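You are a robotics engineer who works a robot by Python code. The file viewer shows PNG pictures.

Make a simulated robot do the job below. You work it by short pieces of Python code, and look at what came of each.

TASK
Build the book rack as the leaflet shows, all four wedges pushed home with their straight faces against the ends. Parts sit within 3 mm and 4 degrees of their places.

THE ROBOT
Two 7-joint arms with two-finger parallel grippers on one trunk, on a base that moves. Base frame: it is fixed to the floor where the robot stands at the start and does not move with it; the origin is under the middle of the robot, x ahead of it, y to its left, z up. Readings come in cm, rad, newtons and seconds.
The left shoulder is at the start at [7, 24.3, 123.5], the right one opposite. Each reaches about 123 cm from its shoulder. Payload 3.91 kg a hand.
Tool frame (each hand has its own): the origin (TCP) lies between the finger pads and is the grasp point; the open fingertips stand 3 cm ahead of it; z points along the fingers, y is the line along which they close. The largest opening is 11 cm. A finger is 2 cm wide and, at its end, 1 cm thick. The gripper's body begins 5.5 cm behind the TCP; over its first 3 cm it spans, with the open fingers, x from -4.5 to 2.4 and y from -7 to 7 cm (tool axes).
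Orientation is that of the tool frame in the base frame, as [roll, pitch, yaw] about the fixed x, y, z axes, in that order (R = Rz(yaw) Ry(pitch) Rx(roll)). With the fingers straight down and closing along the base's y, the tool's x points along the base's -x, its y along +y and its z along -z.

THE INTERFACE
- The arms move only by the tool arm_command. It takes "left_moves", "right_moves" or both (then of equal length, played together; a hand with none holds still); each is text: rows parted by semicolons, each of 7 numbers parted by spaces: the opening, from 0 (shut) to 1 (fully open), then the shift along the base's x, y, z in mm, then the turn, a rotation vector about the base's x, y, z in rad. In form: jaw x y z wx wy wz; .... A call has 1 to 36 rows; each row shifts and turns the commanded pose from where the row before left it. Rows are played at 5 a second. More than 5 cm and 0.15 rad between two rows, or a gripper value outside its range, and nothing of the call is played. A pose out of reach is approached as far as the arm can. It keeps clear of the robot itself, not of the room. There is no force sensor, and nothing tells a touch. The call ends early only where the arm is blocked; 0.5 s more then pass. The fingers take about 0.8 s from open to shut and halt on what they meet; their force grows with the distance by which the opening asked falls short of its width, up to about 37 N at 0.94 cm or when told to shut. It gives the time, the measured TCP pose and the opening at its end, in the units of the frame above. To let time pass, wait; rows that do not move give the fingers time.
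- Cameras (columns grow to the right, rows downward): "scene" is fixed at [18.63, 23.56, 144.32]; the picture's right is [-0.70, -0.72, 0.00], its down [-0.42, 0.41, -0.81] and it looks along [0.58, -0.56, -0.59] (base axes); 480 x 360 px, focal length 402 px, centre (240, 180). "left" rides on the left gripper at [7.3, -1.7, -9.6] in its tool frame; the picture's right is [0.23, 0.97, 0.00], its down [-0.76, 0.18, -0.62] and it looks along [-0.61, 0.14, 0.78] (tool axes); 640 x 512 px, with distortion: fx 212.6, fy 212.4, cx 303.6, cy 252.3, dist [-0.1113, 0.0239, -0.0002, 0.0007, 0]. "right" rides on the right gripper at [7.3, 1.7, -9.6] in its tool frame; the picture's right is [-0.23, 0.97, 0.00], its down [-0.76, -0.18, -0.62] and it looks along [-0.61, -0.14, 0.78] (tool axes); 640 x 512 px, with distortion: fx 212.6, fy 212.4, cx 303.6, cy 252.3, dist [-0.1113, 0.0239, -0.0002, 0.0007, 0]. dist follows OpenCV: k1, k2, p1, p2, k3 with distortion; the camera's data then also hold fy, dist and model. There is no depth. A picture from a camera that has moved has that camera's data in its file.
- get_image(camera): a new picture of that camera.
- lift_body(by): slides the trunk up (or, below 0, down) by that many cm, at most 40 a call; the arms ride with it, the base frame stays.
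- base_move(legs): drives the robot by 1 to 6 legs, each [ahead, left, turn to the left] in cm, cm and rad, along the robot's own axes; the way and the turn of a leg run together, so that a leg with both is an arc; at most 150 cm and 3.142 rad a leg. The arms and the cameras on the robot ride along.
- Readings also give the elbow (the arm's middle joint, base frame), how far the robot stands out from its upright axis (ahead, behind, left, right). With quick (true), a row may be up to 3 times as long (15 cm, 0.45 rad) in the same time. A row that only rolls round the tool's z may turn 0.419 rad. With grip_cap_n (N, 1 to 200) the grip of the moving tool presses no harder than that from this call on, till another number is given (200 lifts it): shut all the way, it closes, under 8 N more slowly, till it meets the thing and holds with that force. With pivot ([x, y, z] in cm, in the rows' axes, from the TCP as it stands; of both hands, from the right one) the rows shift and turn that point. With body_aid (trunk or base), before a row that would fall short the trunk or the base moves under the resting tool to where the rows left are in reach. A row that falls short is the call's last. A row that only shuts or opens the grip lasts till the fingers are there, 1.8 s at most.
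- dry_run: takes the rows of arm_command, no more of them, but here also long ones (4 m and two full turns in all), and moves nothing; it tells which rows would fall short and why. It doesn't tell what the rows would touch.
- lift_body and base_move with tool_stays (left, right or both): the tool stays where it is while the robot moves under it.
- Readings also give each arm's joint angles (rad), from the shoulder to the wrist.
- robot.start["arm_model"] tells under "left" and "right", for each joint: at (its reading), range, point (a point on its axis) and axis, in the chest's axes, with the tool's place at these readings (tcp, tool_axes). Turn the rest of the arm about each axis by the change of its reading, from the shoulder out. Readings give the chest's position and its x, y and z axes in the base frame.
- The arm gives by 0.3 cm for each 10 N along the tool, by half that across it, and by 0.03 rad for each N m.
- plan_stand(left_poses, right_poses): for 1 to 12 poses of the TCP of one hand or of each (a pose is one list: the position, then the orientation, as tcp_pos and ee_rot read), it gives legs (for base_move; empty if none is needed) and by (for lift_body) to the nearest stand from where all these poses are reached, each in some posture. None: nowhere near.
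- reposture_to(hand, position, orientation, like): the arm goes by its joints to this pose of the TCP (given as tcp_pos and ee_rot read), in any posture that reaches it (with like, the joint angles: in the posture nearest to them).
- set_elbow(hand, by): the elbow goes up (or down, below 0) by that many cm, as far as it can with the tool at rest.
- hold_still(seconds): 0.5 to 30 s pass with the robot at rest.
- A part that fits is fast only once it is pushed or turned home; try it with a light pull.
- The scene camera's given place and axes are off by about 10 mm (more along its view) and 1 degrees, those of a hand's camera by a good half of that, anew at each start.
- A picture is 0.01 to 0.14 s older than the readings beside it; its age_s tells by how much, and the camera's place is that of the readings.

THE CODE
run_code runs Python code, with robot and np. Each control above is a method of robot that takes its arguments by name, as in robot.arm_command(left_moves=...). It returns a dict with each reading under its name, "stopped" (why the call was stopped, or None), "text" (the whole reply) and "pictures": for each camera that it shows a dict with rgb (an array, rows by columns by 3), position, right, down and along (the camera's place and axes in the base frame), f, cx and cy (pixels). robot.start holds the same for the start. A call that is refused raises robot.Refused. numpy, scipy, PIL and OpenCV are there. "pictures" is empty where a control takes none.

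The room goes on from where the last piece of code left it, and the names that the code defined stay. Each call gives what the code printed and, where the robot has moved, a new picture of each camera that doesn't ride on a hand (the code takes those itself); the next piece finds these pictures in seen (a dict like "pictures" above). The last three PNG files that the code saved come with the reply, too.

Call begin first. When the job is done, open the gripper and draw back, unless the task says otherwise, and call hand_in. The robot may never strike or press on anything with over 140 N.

Request:
begin()

```text
The code runs in /workdir/runs/start0.
clock: 0.0
left_tcp_pos: [67.29, 8.78, 111.44]
left_ee_rot: [3.14, -0.002, -3.141]
left_grip_width: 10.99
left_joint angles: [1.34, 0.646, -1.143, 2.021, -1.623, 1.904, -1.815]
left_elbow: [51.27, 53.97, 114.91]
right_tcp_pos: [51.67, -53.16, 112.52]
right_ee_rot: [3.139, -0.003, 3.141]
right_grip_width: 11.02
right_joint angles: [0.279, 1.817, -0.234, 2.224, 1.787, -1.464, 0.581]
right_elbow: [7.24, -76.85, 136.52]
trunk travel left (down, up): [-68.0, 26.0]
robot x, y, heading: [-0.14, -0.15, -0.002]
stands out: [72.7, 27.0, 62.9, 86.6]
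chest position: [0.88, -0.23, 123.47]
chest axes: [[1.0, 0.0, -0.0073], [0.0, 1.0, 0.0026], [0.0073, -0.0026, 1.0]]
at 0 s; pictures: scene
```

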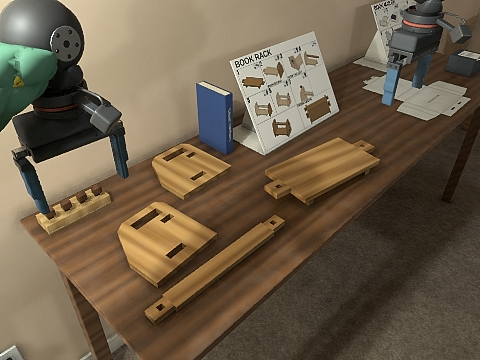

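```python
import json, os
from PIL import Image
print(robot.start.keys())
print(robot.start['arm_model'])
for k,v in robot.start['pictures'].items():
    print(k,{a:(b if a!='rgb' else b.shape) for a,b in v.items()})
for c in ['left','right','scene']:
    r=robot.get_image(camera=c)
    p=r['pictures'][c]
    print(c,{a:(b if a!='rgb' else b.shape) for a,b in p.items()})
    im=Image.fromarray(p['rgb'])
    im=im.resize((im.width*2,im.height*2),Image.LANCZOS) if c!='scene' else im.resize((im.width*3,im.height*3),Image.LANCZOS)
    im.save(f'{c}0.png')
print(r['text'])
```

```text
dict_keys(['stopped', 'text', 'clock', 'left_tcp_pos', 'left_ee_rot', 'left_grip_width', 'left_joint angles', 'left_elbow', 'right_tcp_pos', 'right_ee_rot', 'right_grip_width', 'right_joint angles', 'right_elbow', 'trunk travel left (down, up)', 'robot x, y, heading', 'stands out', 'chest position', 'chest axes', 'pictures', 'arm_model'])
{'left': {'at': [1.34041, 0.64542, -1.14354, 2.02109, -1.62246, 1.90415, -1.81514], 'range': [[-1.15192, 2.96706], [-0.40143, 2.56563], [-2.56563, 2.56563], [0.03491, 2.51327], [-2.86234, 2.86234], [-2.00713, 2.00713], [-3.00197, 3.00197]], 'point': [[6.1, 15.91, 0.08], [6.1, 24.58, 0.05], [18.74, 34.33, -2.84], [50.55, 54.39, -8.53], [57.75, 40.6, -3.33], [65.35, 9.52, 8.01], [65.43, 9.49, 2.51]], 'axis': [[0.0, -1.0, 0.0026], [0.2212, 0.0026, 0.9752], [-0.7791, -0.6011, 0.1783], [0.0417, -0.3335, -0.9418], [-0.2241, 0.9155, -0.3341], [0.9702, 0.2419, 0.0122], [-0.0136, 0.0041, 0.9999]], 'slides': [False, False, False, False, False, False, False], 'tcp': [65.61, 9.44, -10.99], 'tool_axes': [[-0.9999, 0.0, -0.0136], [0.0, 1.0, -0.0041], [0.0136, -0.0041, -0.9999]]}, 'right': {'at': [0.2789, 1.81741, -0.23475, 2.22285, 1.78687, -1.46416, 0.58067], 'range': [[-1.15192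, 2.96706], [-0.40143, 2.56563], [-2.56563, 2.56563], [0.03491, 2.51327], [-2.86234, 2.86234], [-2.00713, 2.00713], [-3.00197, 3.00197]], 'point': [[6.1, -15.26, 0.16], [6.1, -23.92, 0.18], [4.98, -39.65, 4.02], [6.07, -76.54, 13.2], [21.44, -70.86, 12.48], [49.75, -52.42, 9.17], [49.82, -52.44, 3.67]], 'axis': [[0.0, -1.0, 0.0026], [-0.9593, -0.0007, -0.2822], [-0.0689, -0.9691, 0.2367], [-0.0431, 0.24, 0.9698], [0.834, 0.5431, -0.0973], [0.5465, -0.8374, 0.0104], [0.0134, -0.0037, -0.9999]], 'slides': [False, False, False, False, False, False, False], 'tcp': [50.0, -52.49, -9.83], 'tool_axes': [[-0.9999, 0.0023, -0.0134], [0.0023, 1.0, -0.0037], [0.0134, -0.0037, -0.9999]]}}
scene {'position': array([ 18.63,  23.56, 144.32]), 'right': array([-0.6964, -0.7177,  0.    ]), 'down': array([-0.4228,  0.4103, -0.808 ]), 'along': array([ 0.5799, -0.5627, -0.5891]), 'f': 402.4, 'cx': 240.0, 'cy': 180.0, 'age_s': 0.025, 'rgb': (360, 480, 3)}
right {'position': array([ 44.4 , -51.19, 121.99]), 'right': array([0.23  , 0.9732, 0.    ]), 'down': array([ 0.7624, -0.1801,  0.6216]), 'along': array([ 0.6049, -0.143 , -0.7833]), 'f': 212.6, 'cx': 303.6, 'cy': 252.3, 'fy': 212.4, 'dist': array([-0.1113,  0.0239, -0.0002,  0.0007,  0.    ]), 'model': 'radial', 'age_s': 0.021, 'rgb': (512, 640, 3)}
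left {'position': array([ 60.01,   7.19, 121.13]), 'right': array([-0.2286,  0.9735,  0.0012]), 'down': array([0.7626, 0.1784, 0.6218]), 'along': array([ 0.6051,  0.1431, -0.7832]), 'f': 212.6, 'cx': 303.6, 'cy': 252.3, 'fy': 212.4, 'dist': array([-0.1113,  0.0239, -0.0002,  0.0007,  0.    ]), 'model': 'radial', 'age_s': 0.017, 'rgb': (512, 640, 3)}
left {'position': array([ 60.01,   7.19, 121.13]), 'right': array([-0.2286,  0.9735,  0.0012]), 'down': array([0.7626, 0.1784, 0.6218]), 'along': array([ 0.6051,  0.1431, -0.7832]), 'f': 212.6, 'cx': 303.6, 'cy': 252.3, 'fy': 212.4, 'dist': array([-0.1113,  0.0239, -0.0002,  0.0007,  0.    ]), 'model': 'radial', 'age_s': 0.017, 'rgb': (512, 640, 3)}
right {'position': array([ 44.4 , -51.19, 121.99]), 'right': array([0.23  , 0.9732, 0.    ]), 'down': array([ 0.7624, -0.1801,  0.6216]), 'along': array([ 0.6049, -0.143 , -0.7833]), 'f': 212.6, 'cx': 303.6, 'cy': 252.3, 'fy': 212.4, 'dist': array([-0.1113,  0.0239, -0.0002,  0.0007,  0.    ]), 'model': 'radial', 'age_s': 0.021, 'rgb': (512, 640, 3)}
scene {'position': array([ 18.63,  23.56, 144.32]), 'right': array([-0.6964, -0.7177,  0.    ]), 'down': array([-0.4228,  0.4103, -0.808 ]), 'along': array([ 0.5799, -0.5627, -0.5891]), 'f': 402.4, 'cx': 240.0, 'cy': 180.0, 'age_s': 0.025, 'rgb': (360, 480, 3)}
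taken
at 0 s; pictures: left0.png, right0.png, scene0.png
```

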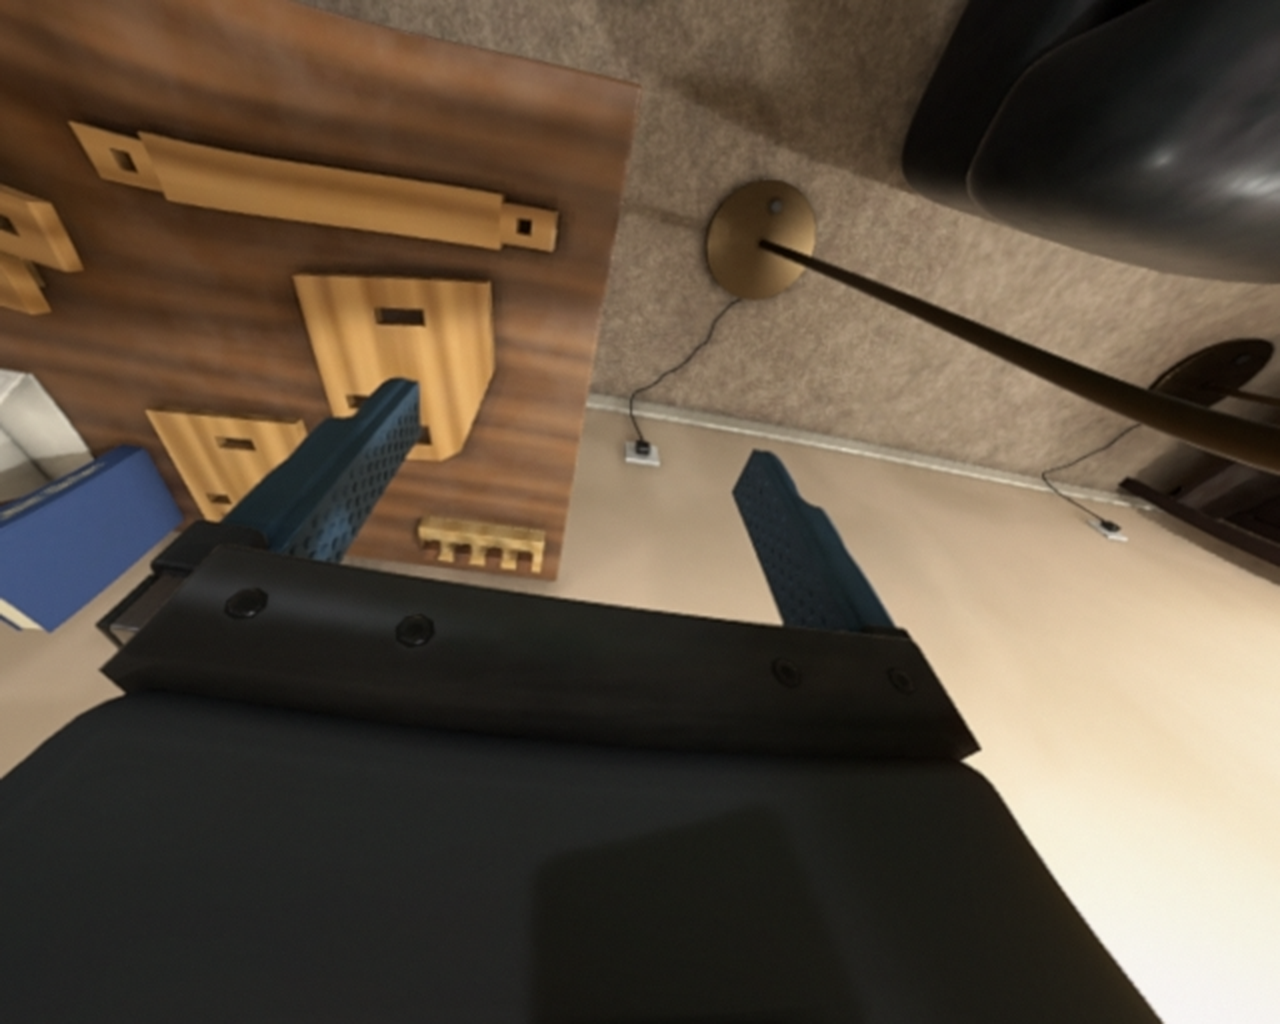

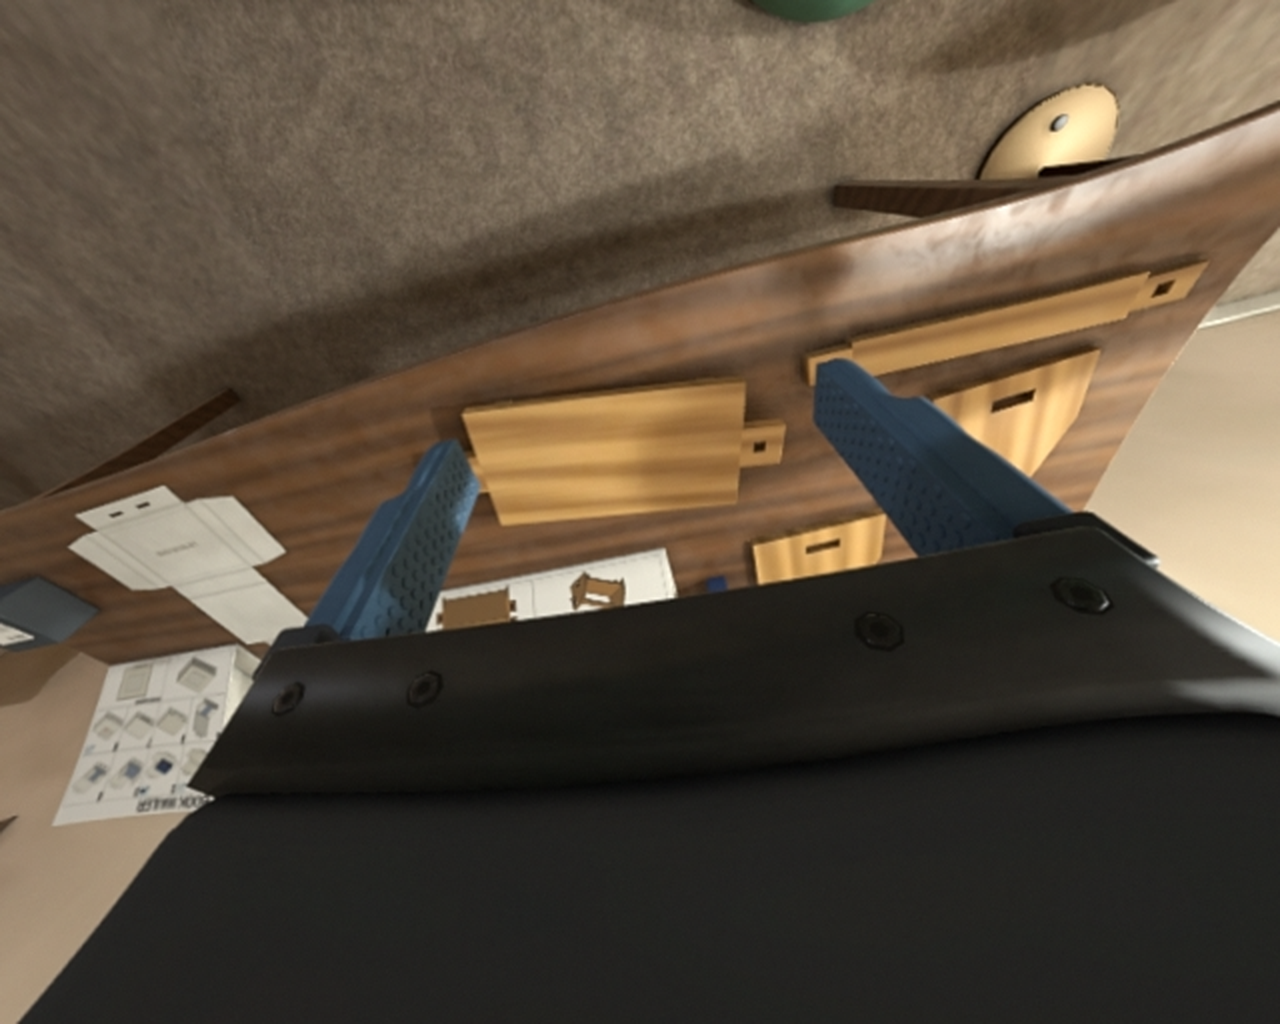

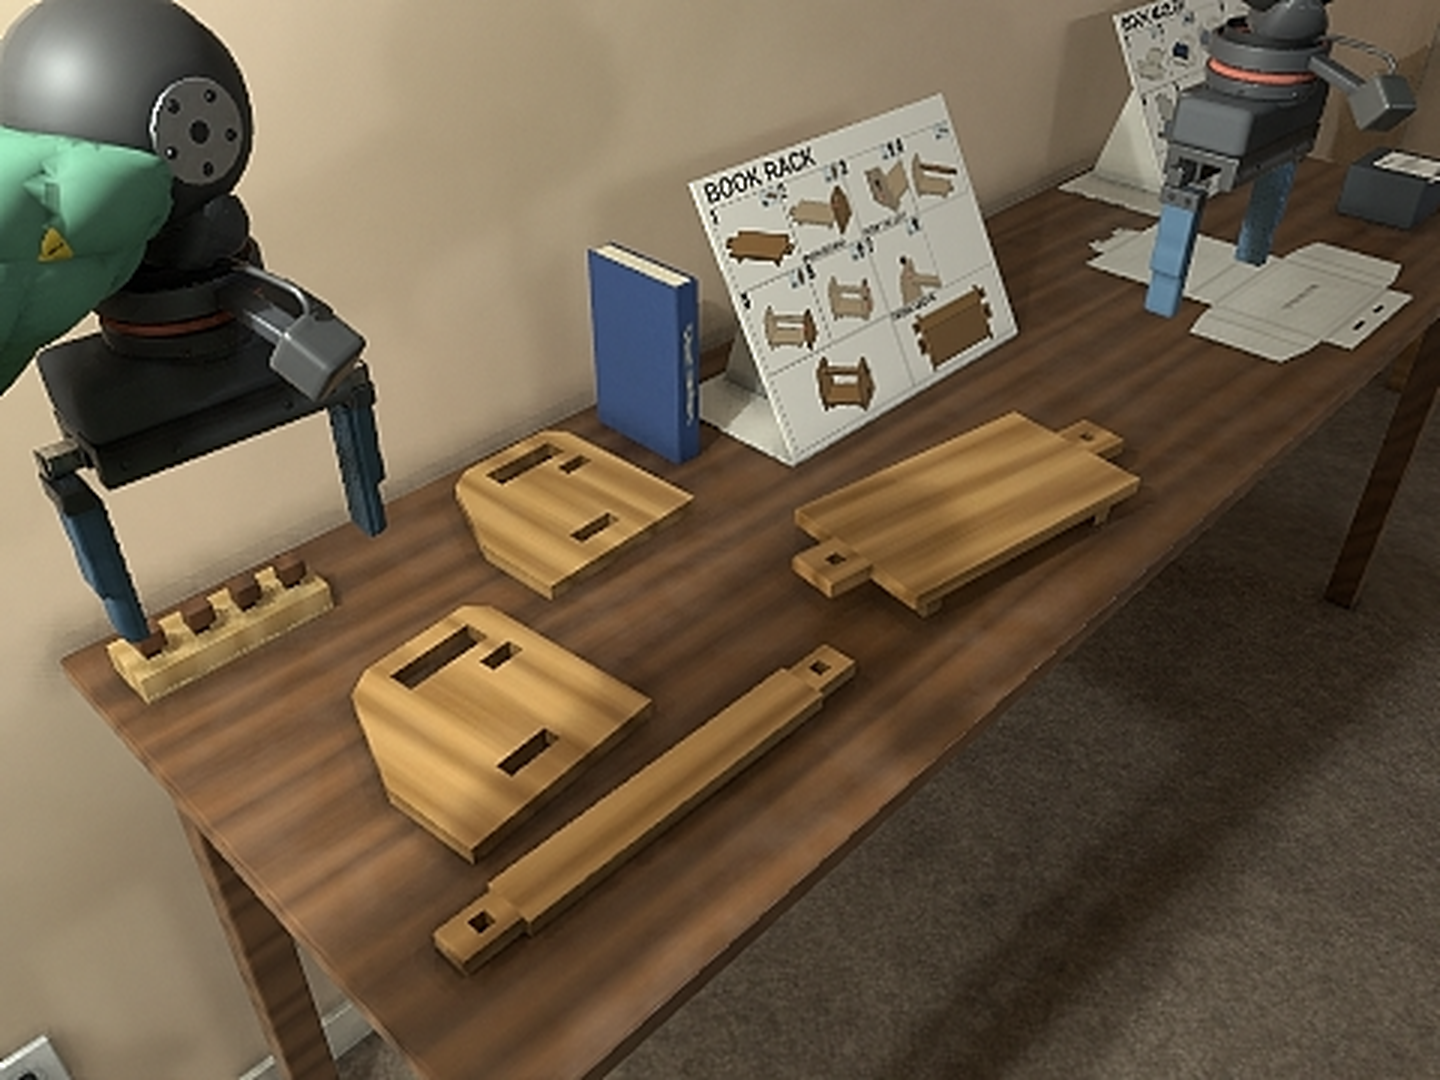

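```python
import time, cv2
src = r'''
import numpy as np, cv2, time
from PIL import Image, ImageDraw
from scipy.spatial.transform import Rotation as Rot
from scipy.optimize import least_squares
np.set_printoptions(precision=3,suppress=True,linewidth=150)
def camR(p): return np.stack([p['right'],p['down'],p['along']],1).astype(float)
def ray(p,u,v):
    fx=p['f']; fy=p.get('fy',fx)
    x=(u-p['cx'])/fx; y=(v-p['cy'])/fy
    if 'dist' in p:
        k1,k2,p1,p2,k3=p['dist']; x0,y0=x,y
        for _ in range(50):
            r2=x*x+y*y; k=1+k1*r2+k2*r2*r2+k3*r2**3
            dx=2*p1*x*y+p2*(r2+2*x*x); dy=p1*(r2+2*y*y)+2*p2*x*y
            x=(x0-dx)/k; y=(y0-dy)/k
    d=camR(p)@np.array([x,y,1.]); return np.array(p['position'],float),d/np.linalg.norm(d)
def proj(p,P):
    P=np.asarray(P,float); q=(P-p['position'])@camR(p)
    x=q[...,0]/q[...,2]; y=q[...,1]/q[...,2]
    if 'dist' in p:
        k1,k2,p1,p2,k3=p['dist']; r2=x*x+y*y; k=1+k1*r2+k2*r2*r2+k3*r2**3
        x,y=x*k+2*p1*x*y+p2*(r2+2*x*x), y*k+p1*(r2+2*y*y)+2*p2*x*y
    return np.stack([p['f']*x+p['cx'],p.get('fy',p['f'])*y+p['cy']],-1)
def onz(p,u,v,z):
    o,d=ray(p,u,v); return o+d*(z-o[2])/d[2]
def onplane(p,u,v,P,n):
    o,d=ray(p,u,v); n=np.asarray(n,float); return o+d*((np.asarray(P)-o)@n)/(d@n)
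def tri(obs):
    A=np.zeros((3,3)); b=np.zeros(3); rs=[ray(p,u,v) for p,u,v in obs]
    for o,d in rs:
        M=np.eye(3)-np.outer(d,d); A+=M; b+=M@o
    P=np.linalg.solve(A,b)
    return P,[round(float(np.linalg.norm(np.cross(P-o,d))),2) for o,d in rs]
'''
open('h1.py','w').write(src); exec(src)
P0={c:robot.get_image(camera=c)['pictures'][c] for c in ['left','right','scene']}
S,L,R=P0['scene'],P0['left'],P0['right']
print('table corner far-left',tri([(S,62/3,660/3),(L,556/2,580/2)]))
print('rail hole left',tri([(S,483/3,921/3),(L,524/2,227/2),(R,1163/2,288/2)]))
print('rail hole right',tri([(S,820/3,667/3),(L,123/2,160/2)]))
print('shelf hole left',tri([(S,836/3,558/3),(R,759/2,447/2)]))
print('end corner',tri([(S,651/3,703/3),(L,294/2,276/2)]))
print('end corner',tri([(S,474/3,848/3),(L,491/2,282/2),(R,1100/2,350/2)]))
print('leaflet bl',tri([(S,793/3,464/3),(R,666/2,549/2)]))
```

```text
table corner far-left (array([108.35 ,  10.777,  78.857]), [0.0, 0.0])
rail hole left (array([63.656,  1.129, 79.484]), [0.2, 0.74, 0.58])
rail hole right (array([ 66.207, -34.214,  77.357]), [0.2, 0.2])
shelf hole left (array([ 70.675, -40.601,  82.701]), [0.08, 0.08])
end corner (array([ 73.112, -21.645,  76.739]), [0.06, 0.06])
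end corner (array([68.921, -1.566, 79.48 ]), [0.37, 0.55, 0.33])
leaflet bl (array([ 86.871, -52.788,  79.34 ]), [0.07, 0.07])
at 0 s; pictures: none, as the robot has not moved
```

```python
src2 = r'''
ST={'r':None}
JAW={'left':1.0,'right':1.0}
def upd(r):
    if 'left_tcp_pos' in r: ST['r']=r
    return r
def pose(h):
    r=ST['r']; return np.array(r[h+'_tcp_pos'],float), Rot.from_euler('xyz',r[h+'_ee_rot']).as_matrix()
def eul(Rm): return Rot.from_matrix(Rm).as_euler('xyz')
def unit(v): v=np.asarray(v,float); return v/np.linalg.norm(v)
def Rzx(z,x):
    z=unit(z); x=np.asarray(x,float); x=unit(x-z*(x@z)); return np.stack([x,np.cross(z,x),z],1)
def Rzy(z,y):
    z=unit(z); y=np.asarray(y,float); y=unit(y-z*(y@z)); return np.stack([np.cross(y,z),y,z],1)
def RZ(a): return Rot.from_rotvec([0,0,np.radians(a)]).as_matrix()
def RY(a): return Rot.from_rotvec([0,np.radians(a),0]).as_matrix()
def RX(a): return Rot.from_rotvec([np.radians(a),0,0]).as_matrix()
DOWN=Rzx([0,0,-1],[-1,0,0])
def mkrows(p0,R0,p1,R1,jaw,step=3.0,astep=0.12,n=None):
    d=np.asarray(p1,float)-p0; w=Rot.from_matrix(R1@R0.T).as_rotvec()
    if n is None: n=max(1,int(np.ceil(np.linalg.norm(d)/step)),int(np.ceil(np.linalg.norm(w)/astep)))
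    return [[jaw,*(d*10/n),*(w/n)] for _ in range(n)]
def fmt(rows): return '; '.join(' '.join(f'{x:.5f}' for x in r) for r in rows)
def show(h=None):
    r=ST['r']
    for k in ([h] if h else ['left','right']):
        p,Rm=pose(k)
        print(k,'p',p,'z',Rm[:,2],'x',Rm[:,0],'w',r[k+'_grip_width'],'q',np.round(r[k+'_joint angles'],2),'el',np.round(r[k+'_elbow']))
def play(h,rows,**kw):
    for i in range(0,len(rows),36):
        r=upd(robot.arm_command(**{h+'_moves':fmt(rows[i:i+36])},**kw))
        JAW[h]=rows[min(i+35,len(rows)-1)][0]
        if r['stopped']:
            print('STOPPED',r['stopped']); break
    return r
def goto(h,p=None,Rm=None,jaw=None,step=3.0,astep=0.12,quiet=False,**kw):
    p0,R0=pose(h)
    if p is None: p=p0
    if Rm is None: Rm=R0
    if jaw is None: jaw=JAW[h]
    r=play(h,mkrows(p0,R0,p,Rm,jaw,step,astep),**kw)
    p1,R1=pose(h)
    e=np.degrees(np.linalg.norm(Rot.from_matrix(R1@Rm.T).as_rotvec()))
    if not quiet: print(h,'at',p1,'err',p1-p,'ang %.2f'%e,'w',r[h+'_grip_width'],'q',np.round(r[h+'_joint angles'],2))
    return r
def shift(h,d,w=(0,0,0),jaw=None,step=3.0,astep=0.12,quiet=False,**kw):
    if jaw is None: jaw=JAW[h]
    d=np.asarray(d,float); w=np.asarray(w,float); p0,R0=pose(h)
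    n=max(1,int(np.ceil(np.linalg.norm(d)/step)),int(np.ceil(np.linalg.norm(w)/astep)))
    r=play(h,[[jaw,*(d*10/n),*(w/n)]]*n,**kw)
    p1,R1=pose(h)
    if not quiet: print(h,'at',p1,'moved',p1-p0,'turn',np.degrees(Rot.from_matrix(R1@R0.T).as_rotvec()),'w',r[h+'_grip_width'])
    return r
def grip(h,jaw,n=1,**kw):
    r=play(h,[[jaw,0,0,0,0,0,0]]*n,**kw); print(h,'width',r[h+'_grip_width']); return r
def dry(h,wps):
    p0,R0=pose(h); rows=[]
    for p,Rm in wps:
        rows+=mkrows(p0,R0,p,Rm,JAW[h],n=max(1,min(6,36//len(wps)))); p0,R0=np.asarray(p,float),Rm
    r=robot.dry_run(**{h+'_moves':fmt(rows)}); print(r['text']); return r
PICS={}
def snap(c,name=None):
    r=robot.get_image(camera=c); p=dict(r['pictures'][c]); p['cam']=c
    if c!='scene': p['tp'],p['tR']=pose(c)
    if name: PICS[name]=p
    return p
def view(p,fn,box=None,s=2,flip=False,grid=0,marks=None,lines=None,gain=1.0):
    if isinstance(p,str): p=PICS[p]
    a=p['rgb']
    if gain!=1.0: a=np.clip(a.astype(float)*gain,0,255).astype(np.uint8)
    im=Image.fromarray(a)
    if box is None: box=(0,0,im.width,im.height)
    box=[int(round(b)) for b in box]
    im=im.crop(box); im=im.resize((int(im.width*s),int(im.height*s)),Image.BICUBIC)
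    d=ImageDraw.Draw(im)
    T=lambda u,v:((u+0.5-box[0])*s,(v+0.5-box[1])*s)
    if lines is not None:
        for ln in lines: d.line([T(*q) for q in ln],fill=(0,255,255),width=1)
    if marks is not None:
        for u,v in marks:
            x,y=T(u,v); d.line([x-4,y,x+4,y],fill=(255,0,255)); d.line([x,y-4,x,y+4],fill=(255,0,255))
    if grid:
        for u in range((box[0]//grid+1)*grid,box[2],grid):
            x,_=T(u,0); d.line([x,0,x,8],fill=(255,255,0)); d.text((x+2,8),str(u),fill=(255,255,0))
            for v in range((box[1]//grid+1)*grid,box[3],grid):
                _,y=T(0,v); d.ellipse([x-1,y-1,x+1,y+1],fill=(0,255,0))
        for v in range((box[1]//grid+1)*grid,box[3],grid):
            _,y=T(0,v); d.line([0,y,8,y],fill=(255,255,0)); d.text((10,y-4),str(v),fill=(255,255,0))
    if flip: im=im.rotate(180)
    if fn: im.save(fn)
    return im
def rect(p,O,ex,ey,w,h,ppc,fn=None):
    # picture of plane through O; ex to the right, ey downward; w,h in cm
    if isinstance(p,str): p=PICS[p]
    xs=(np.arange(int(w*ppc))+.5)/ppc; ys=(np.arange(int(h*ppc))+.5)/ppc
    P=np.asarray(O,float)+xs[None,:,None]*np.asarray(ex,float)+ys[:,None,None]*np.asarray(ey,float)
    uv=proj(p,P).astype(np.float32)
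    a=cv2.remap(p['rgb'],uv[...,0],uv[...,1],cv2.INTER_CUBIC)
    im=Image.fromarray(a)
    if fn: im.save(fn)
    return im
'''
open('h2.py','w').write(src2); exec(src2)
upd(robot.start)
PICS['S0']=dict(S,cam='scene'); PICS['L0']=dict(L,cam='left',tp=pose('left')[0],tR=pose('left')[1]); PICS['R0']=dict(R,cam='right',tp=pose('right')[0],tR=pose('right')[1])
for n,(u,v) in dict(bl=(793,464),br=(1019,331)).items(): print(n,onz(S,u/3,v/3,78))
Rv=Rzx([0.8,0,-0.6],[-0.6,0,-0.8])
dry('right',[([72,-68,104],Rv)])
```

```text
bl [ 88.175 -54.305  78.   ]
br [ 89.586 -96.246  78.   ]
every row is in reach
at 0 s; pictures: scene
```

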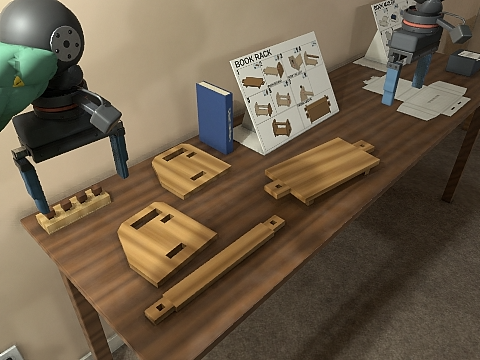

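```python
Rv=Rzx([0.92,0,-0.39],[-0.6,0,-0.8])
dry('right',[([78,-75,108],Rv)])
goto('right',[78,-75,108],Rv)
p=snap('right','leaf1'); view(p,'a.png',s=2,flip=True)
```

```text
every row is in reach
right at [ 77.81 -74.88 108.26] err [-0.19  0.12  0.26] ang 0.32 w 11.02 q [ 0.44  1.6  -0.59  1.74  1.01 -0.28  0.6 ]
at 4 s; pictures: scene, a.png
```

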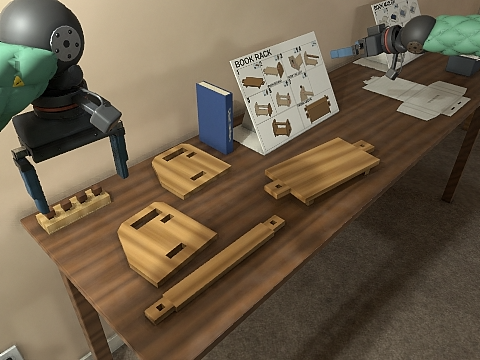

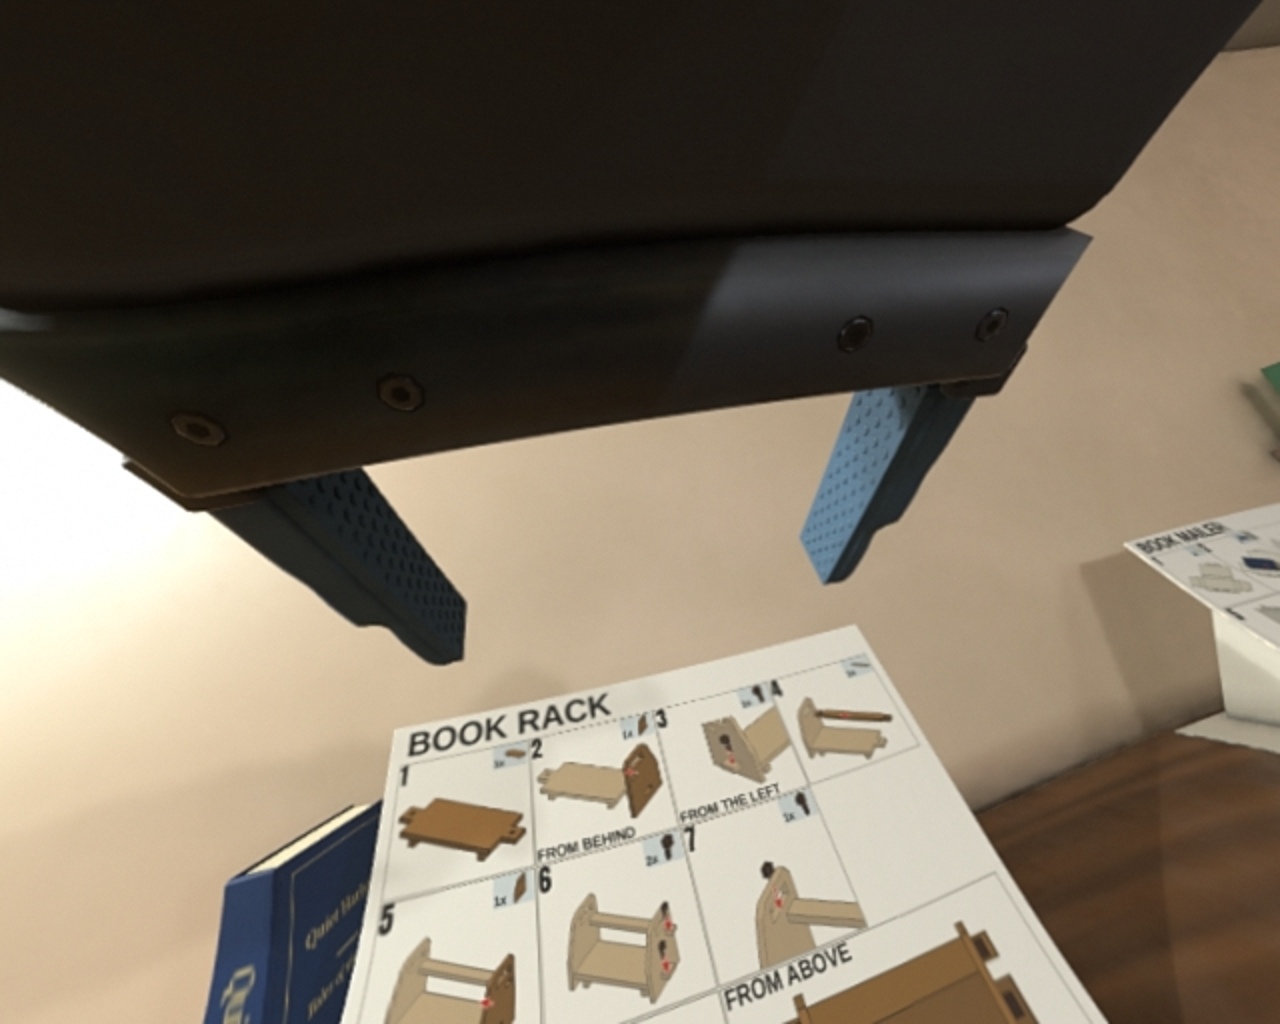

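```python
def uf(x,y,s=2): return (639.5-(x/s), 511.5-(y/s))
p=PICS['leaf1']
print(tri([(S,688/3,183/3),(p,*uf(394,730))]))
print(tri([(S,941/3,93/3),(p,*uf(856,625))]))
print('book top',tri([(S,690/3,279/3),(p,*uf(272,868))]))
```

```text
(array([102.557, -53.547, 102.803]), [0.85, 0.85])
(array([103.574, -93.751, 102.945]), [1.13, 1.13])
book top (array([ 96.762, -48.481,  96.477]), [0.72, 0.72])
at 4 s; pictures: none, as the robot has not moved
```

```python
nL=unit([-0.87,0,0.49]); upL=unit([0.49,0,0.87]); OL=np.array([88.3,-54,77.])
CAMT={'left':np.array([7.3,-1.7,-9.6]),'right':np.array([7.3,1.7,-9.6])}
Rv=Rzx([0.89,0,-0.45],[-0.6,0,-0.8])
def leafview(name,yy,hh,dist=17):
    T=OL+upL*hh; T[1]=yy
    C=T+dist*nL
    goto('right',C-Rv@CAMT['right'],Rv)
    p=snap('right',name)
    O=T+upL*9+np.array([0,13,0])
    return rect(p,O,[0,-1,0],-upL,26,18,50,name+'.png')
leafview('lfA',-64,21)
leafview('lfB',-84,21)
```

```text
right at [ 95.37 -65.74 105.53] err [-0.284 -0.04  -0.293] ang 0.23 w 11.02 q [ 0.78  1.08 -0.59  1.48  0.94 -0.69  0.28]
right at [ 95.82 -85.6  105.81] err [ 0.166  0.1   -0.013] ang 0.14 w 11.02 q [ 0.88  1.07 -0.54  1.05  1.43 -0.67 -0.37]
at 7 s; pictures: scene, lfA.png, lfB.png
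```

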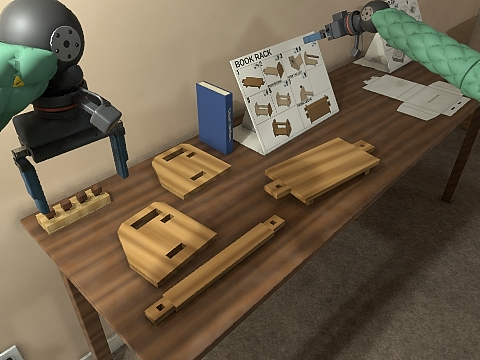

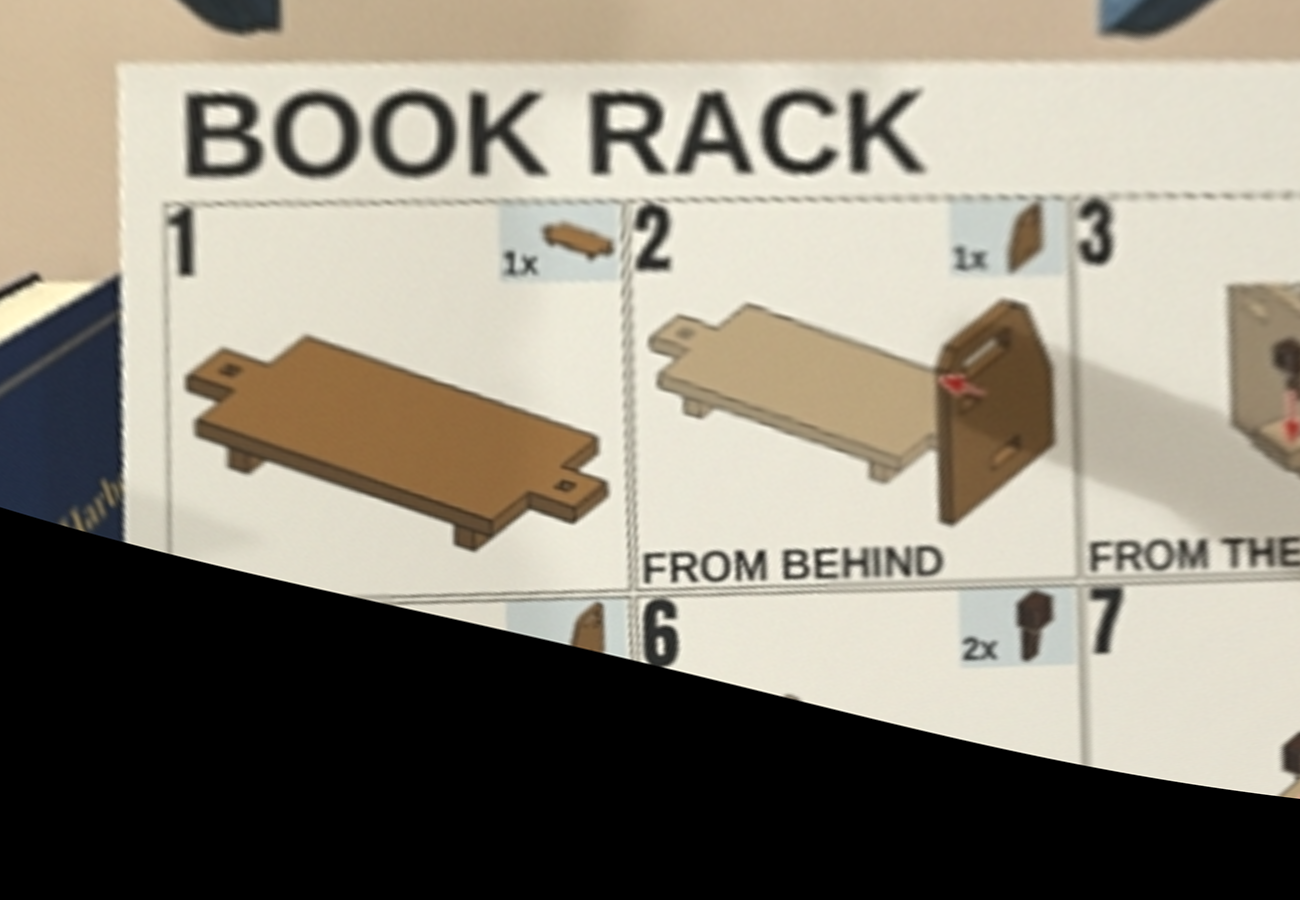

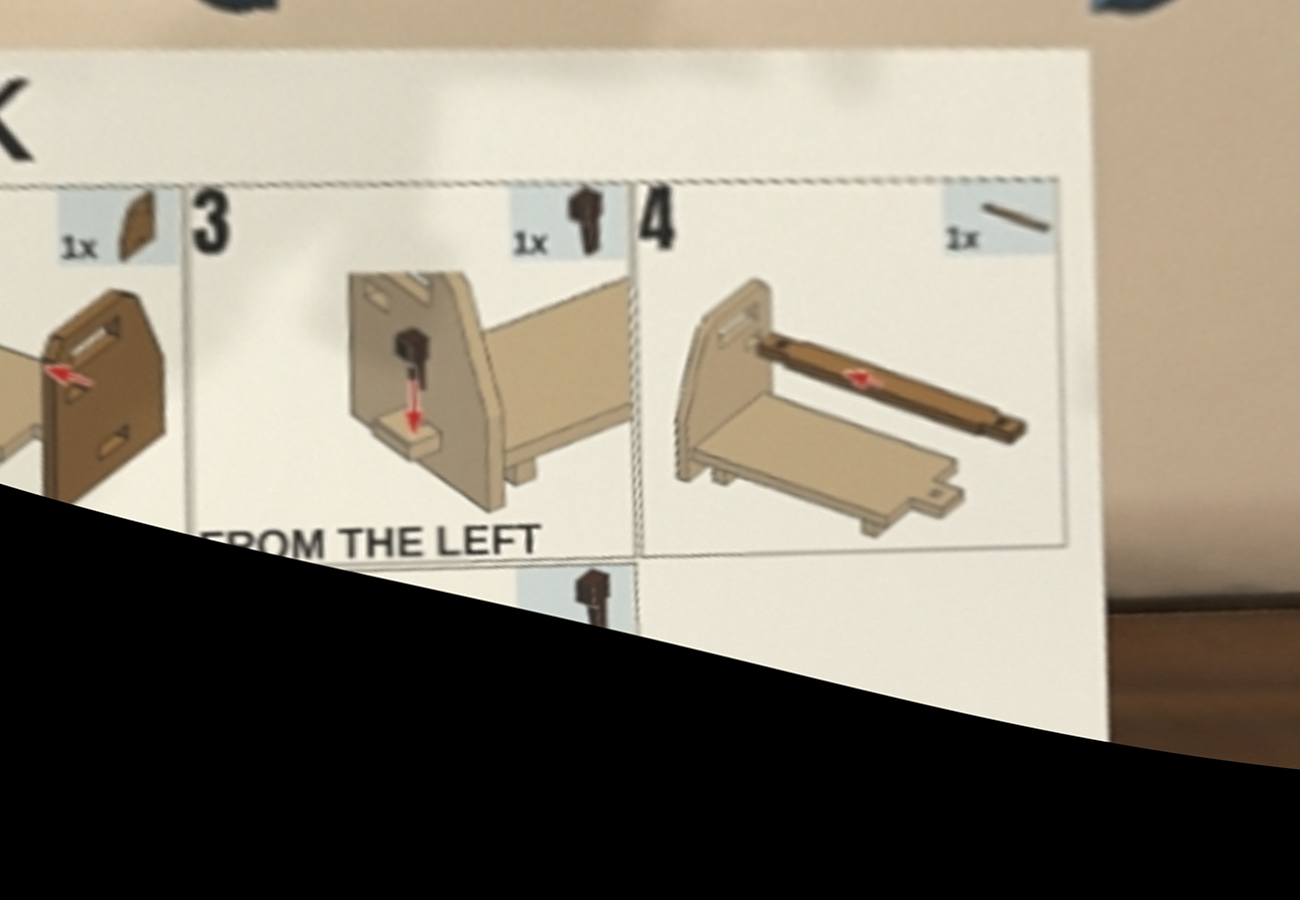

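```python
leafview('lfC',-80,12.5)
leafview('lfD',-64,12.5)
```

```text
right at [ 91.48 -81.66  98.68] err [-0.003  0.04   0.263] ang 0.15 w 11.02 q [ 0.68  1.16 -0.56  1.24  1.39 -0.52 -0.2 ]
right at [ 91.49 -65.89  98.48] err [ 0.007 -0.19   0.063] ang 0.24 w 11.02 q [ 0.6   1.12 -0.54  1.54  0.87 -0.59  0.37]
at 11 s; pictures: scene, lfC.png, lfD.png
```

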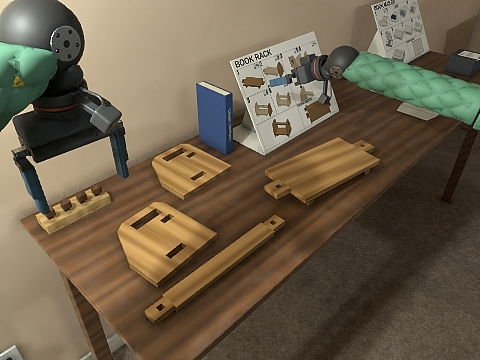

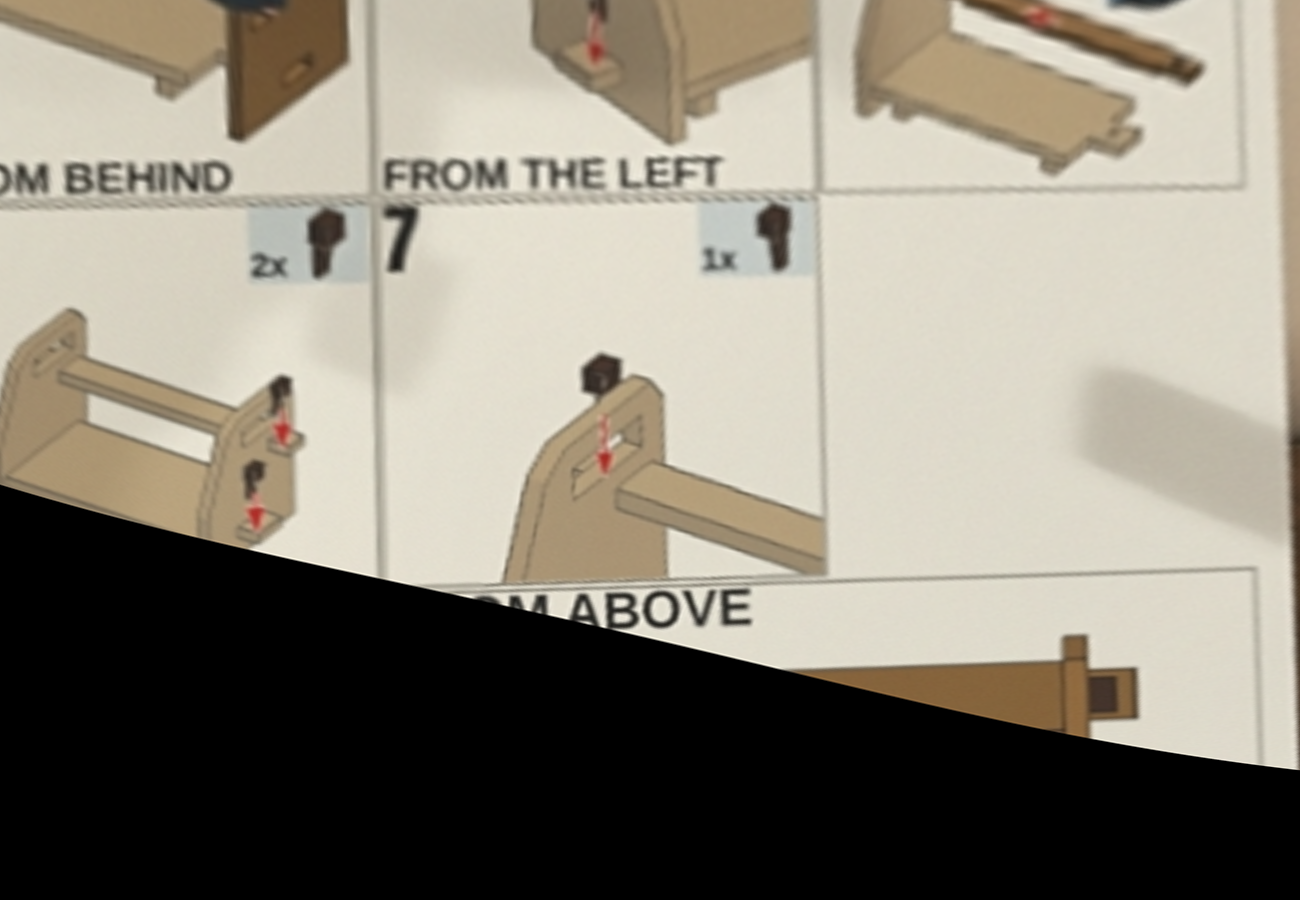

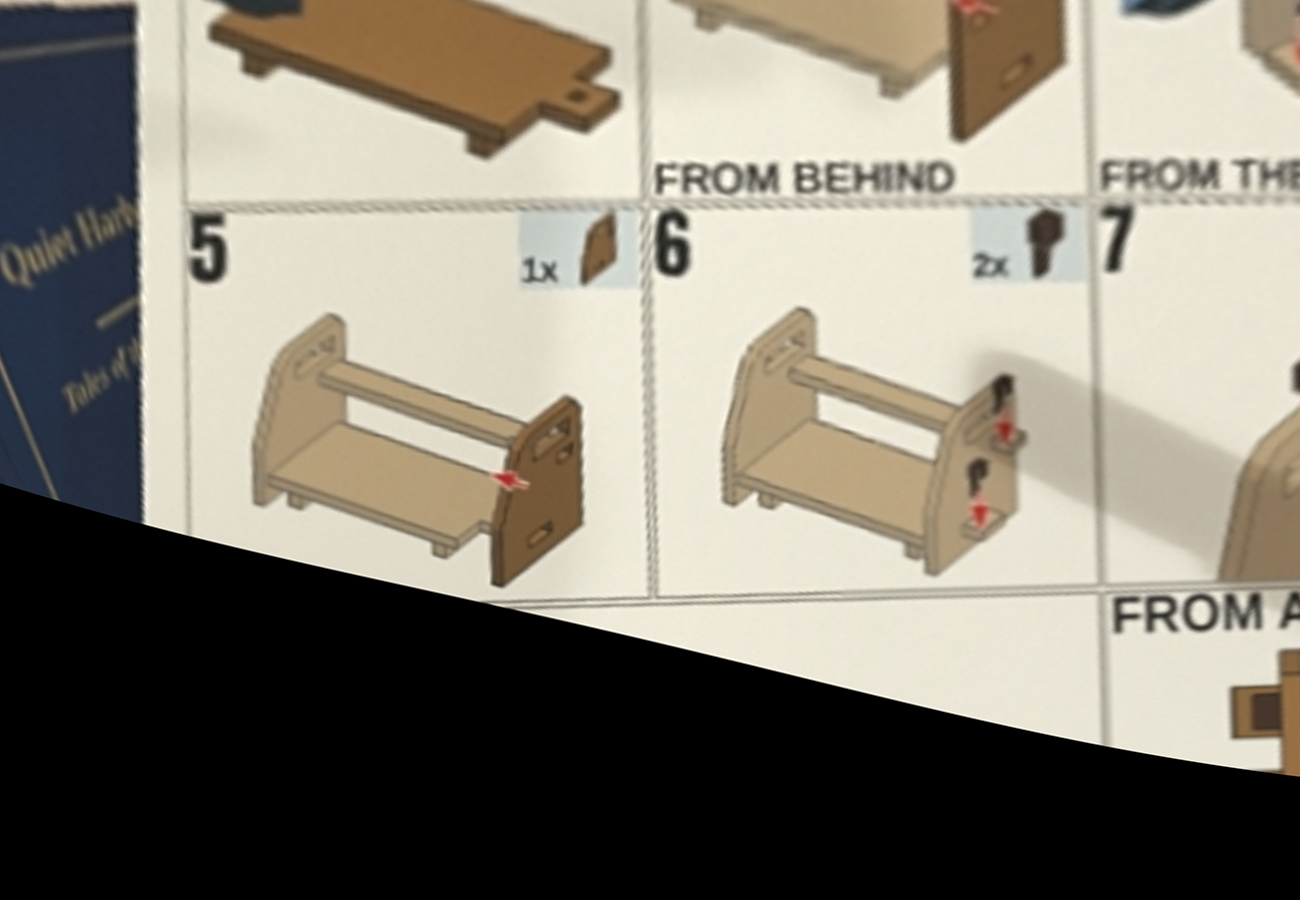

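```python
Rv=Rzx([0.72,0,-0.69],[-0.6,0,-0.8])
def leafview2(name,yy,hh,C):
    T=OL+upL*hh; T[1]=yy
    goto('right',np.array(C)-Rv@CAMT['right'],Rv)
    p=snap('right',name)
    O=T+upL*9+np.array([0,13,0])
    return rect(p,O,[0,-1,0],-upL,26,18,50,name+'.png')
leafview2('lfE',-64,5,[76,-64,93])
leafview2('lfF',-84,5,[76,-84,93])
```

```text
right at [ 88.02 -65.49  91.45] err [ 0.038  0.21  -0.178] ang 0.34 w 11.02 q [ 0.62  1.14 -0.62  1.54  1.   -0.8   0.3 ]
right at [ 88.02 -85.8   91.73] err [ 0.038 -0.1    0.102] ang 0.31 w 11.02 q [ 0.69  1.14 -0.56  1.13  1.4  -0.79 -0.27]
at 14 s; pictures: scene, lfE.png, lfF.png
```

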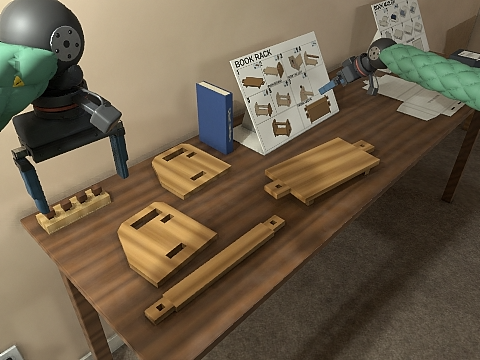

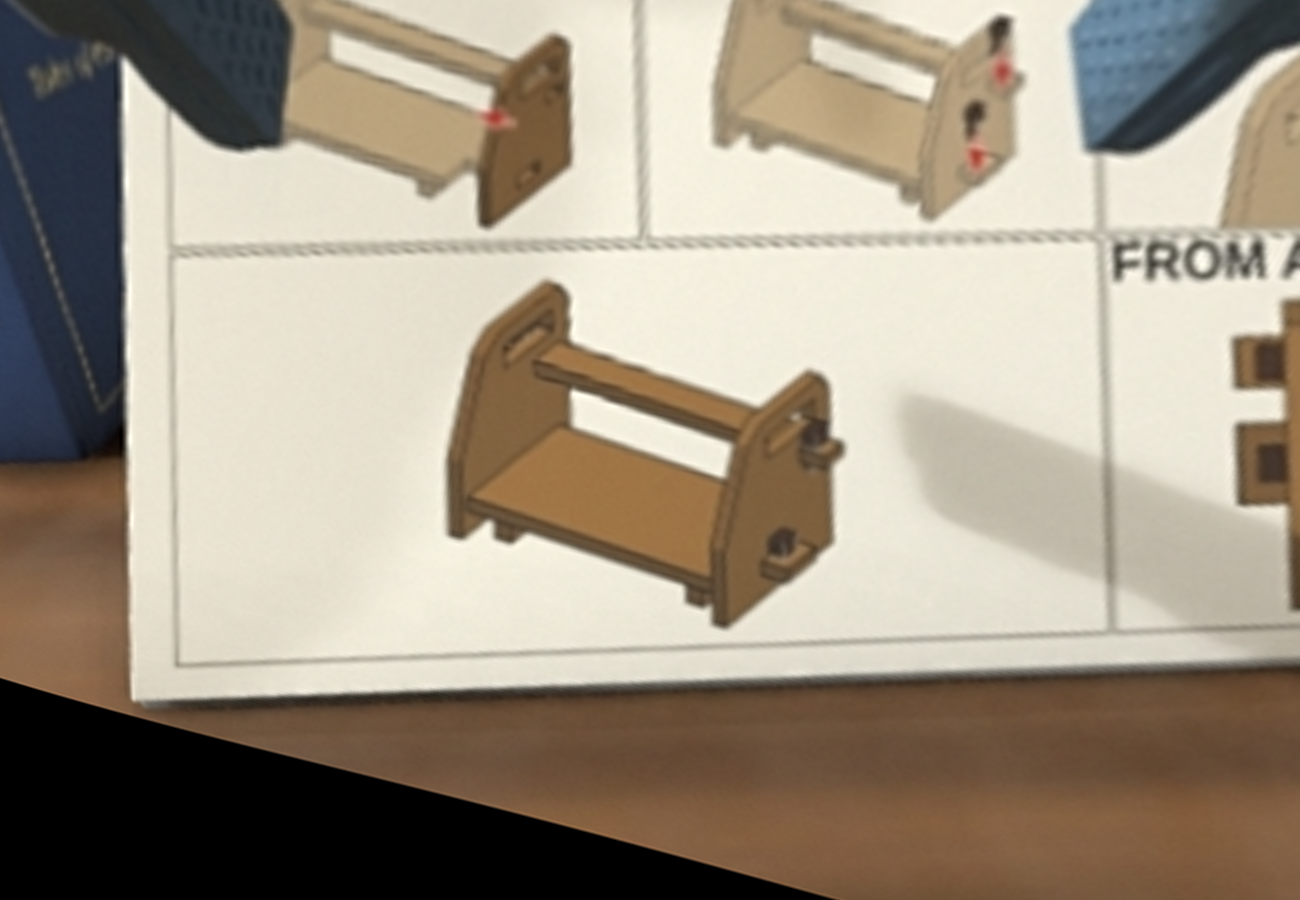

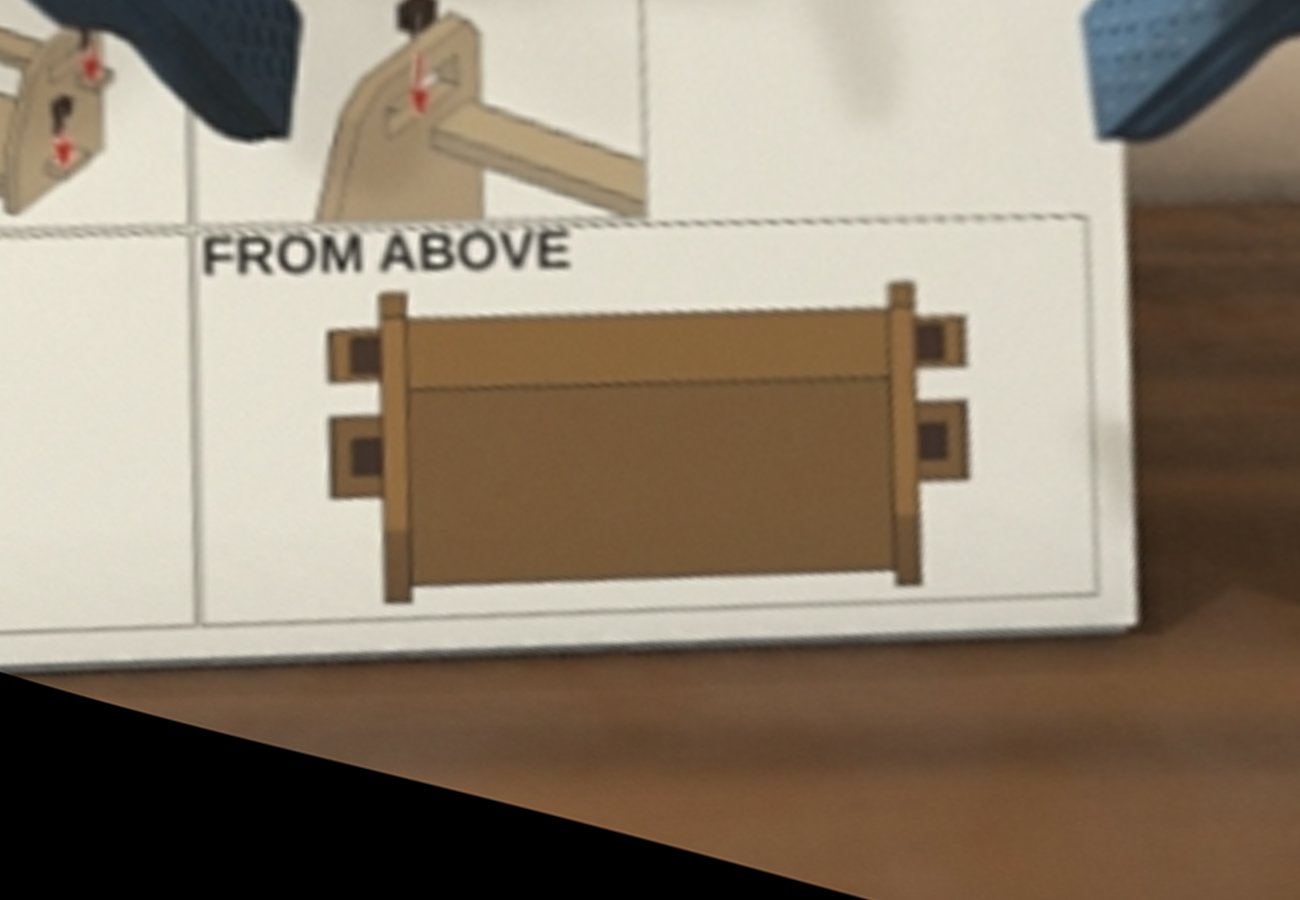

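```python
goto('right',[70,-75,106],Rzx([0.4,0,-0.9],[-1,0,0]))
p=snap('right','sv0'); view(p,'a.png',s=2,flip=True)
goto('right',[45,-62,112],Rzx([-0.35,0,-0.9],[-1,0,0]))
p=snap('right','floor'); view(p,'b.png',s=2,flip=True)
for u,v in [(566,1079),(1000,720),(1430,340),(62,660),(415,1079)]: print(onz(S,u/3,v/3,77))
```

```text
right at [ 70.08 -74.98 105.92] err [ 0.08  0.02 -0.08] ang 0.45 w 11.02 q [ 0.61  1.55 -0.59  1.71  1.48 -1.18  0.17]
right at [ 44.76 -61.97 112.19] err [-0.24  0.03  0.19] ang 0.27 w 11.02 q [ 0.61  1.81 -0.61  2.11  1.89 -1.83  0.4 ]
[52.647  3.152 77.   ]
[ 52.342 -39.814  77.   ]
[  54.175 -132.125   77.   ]
[110.894  10.414  77.   ]
[58.82   9.514 77.   ]
at 19 s; pictures: scene, a.png, b.png
```

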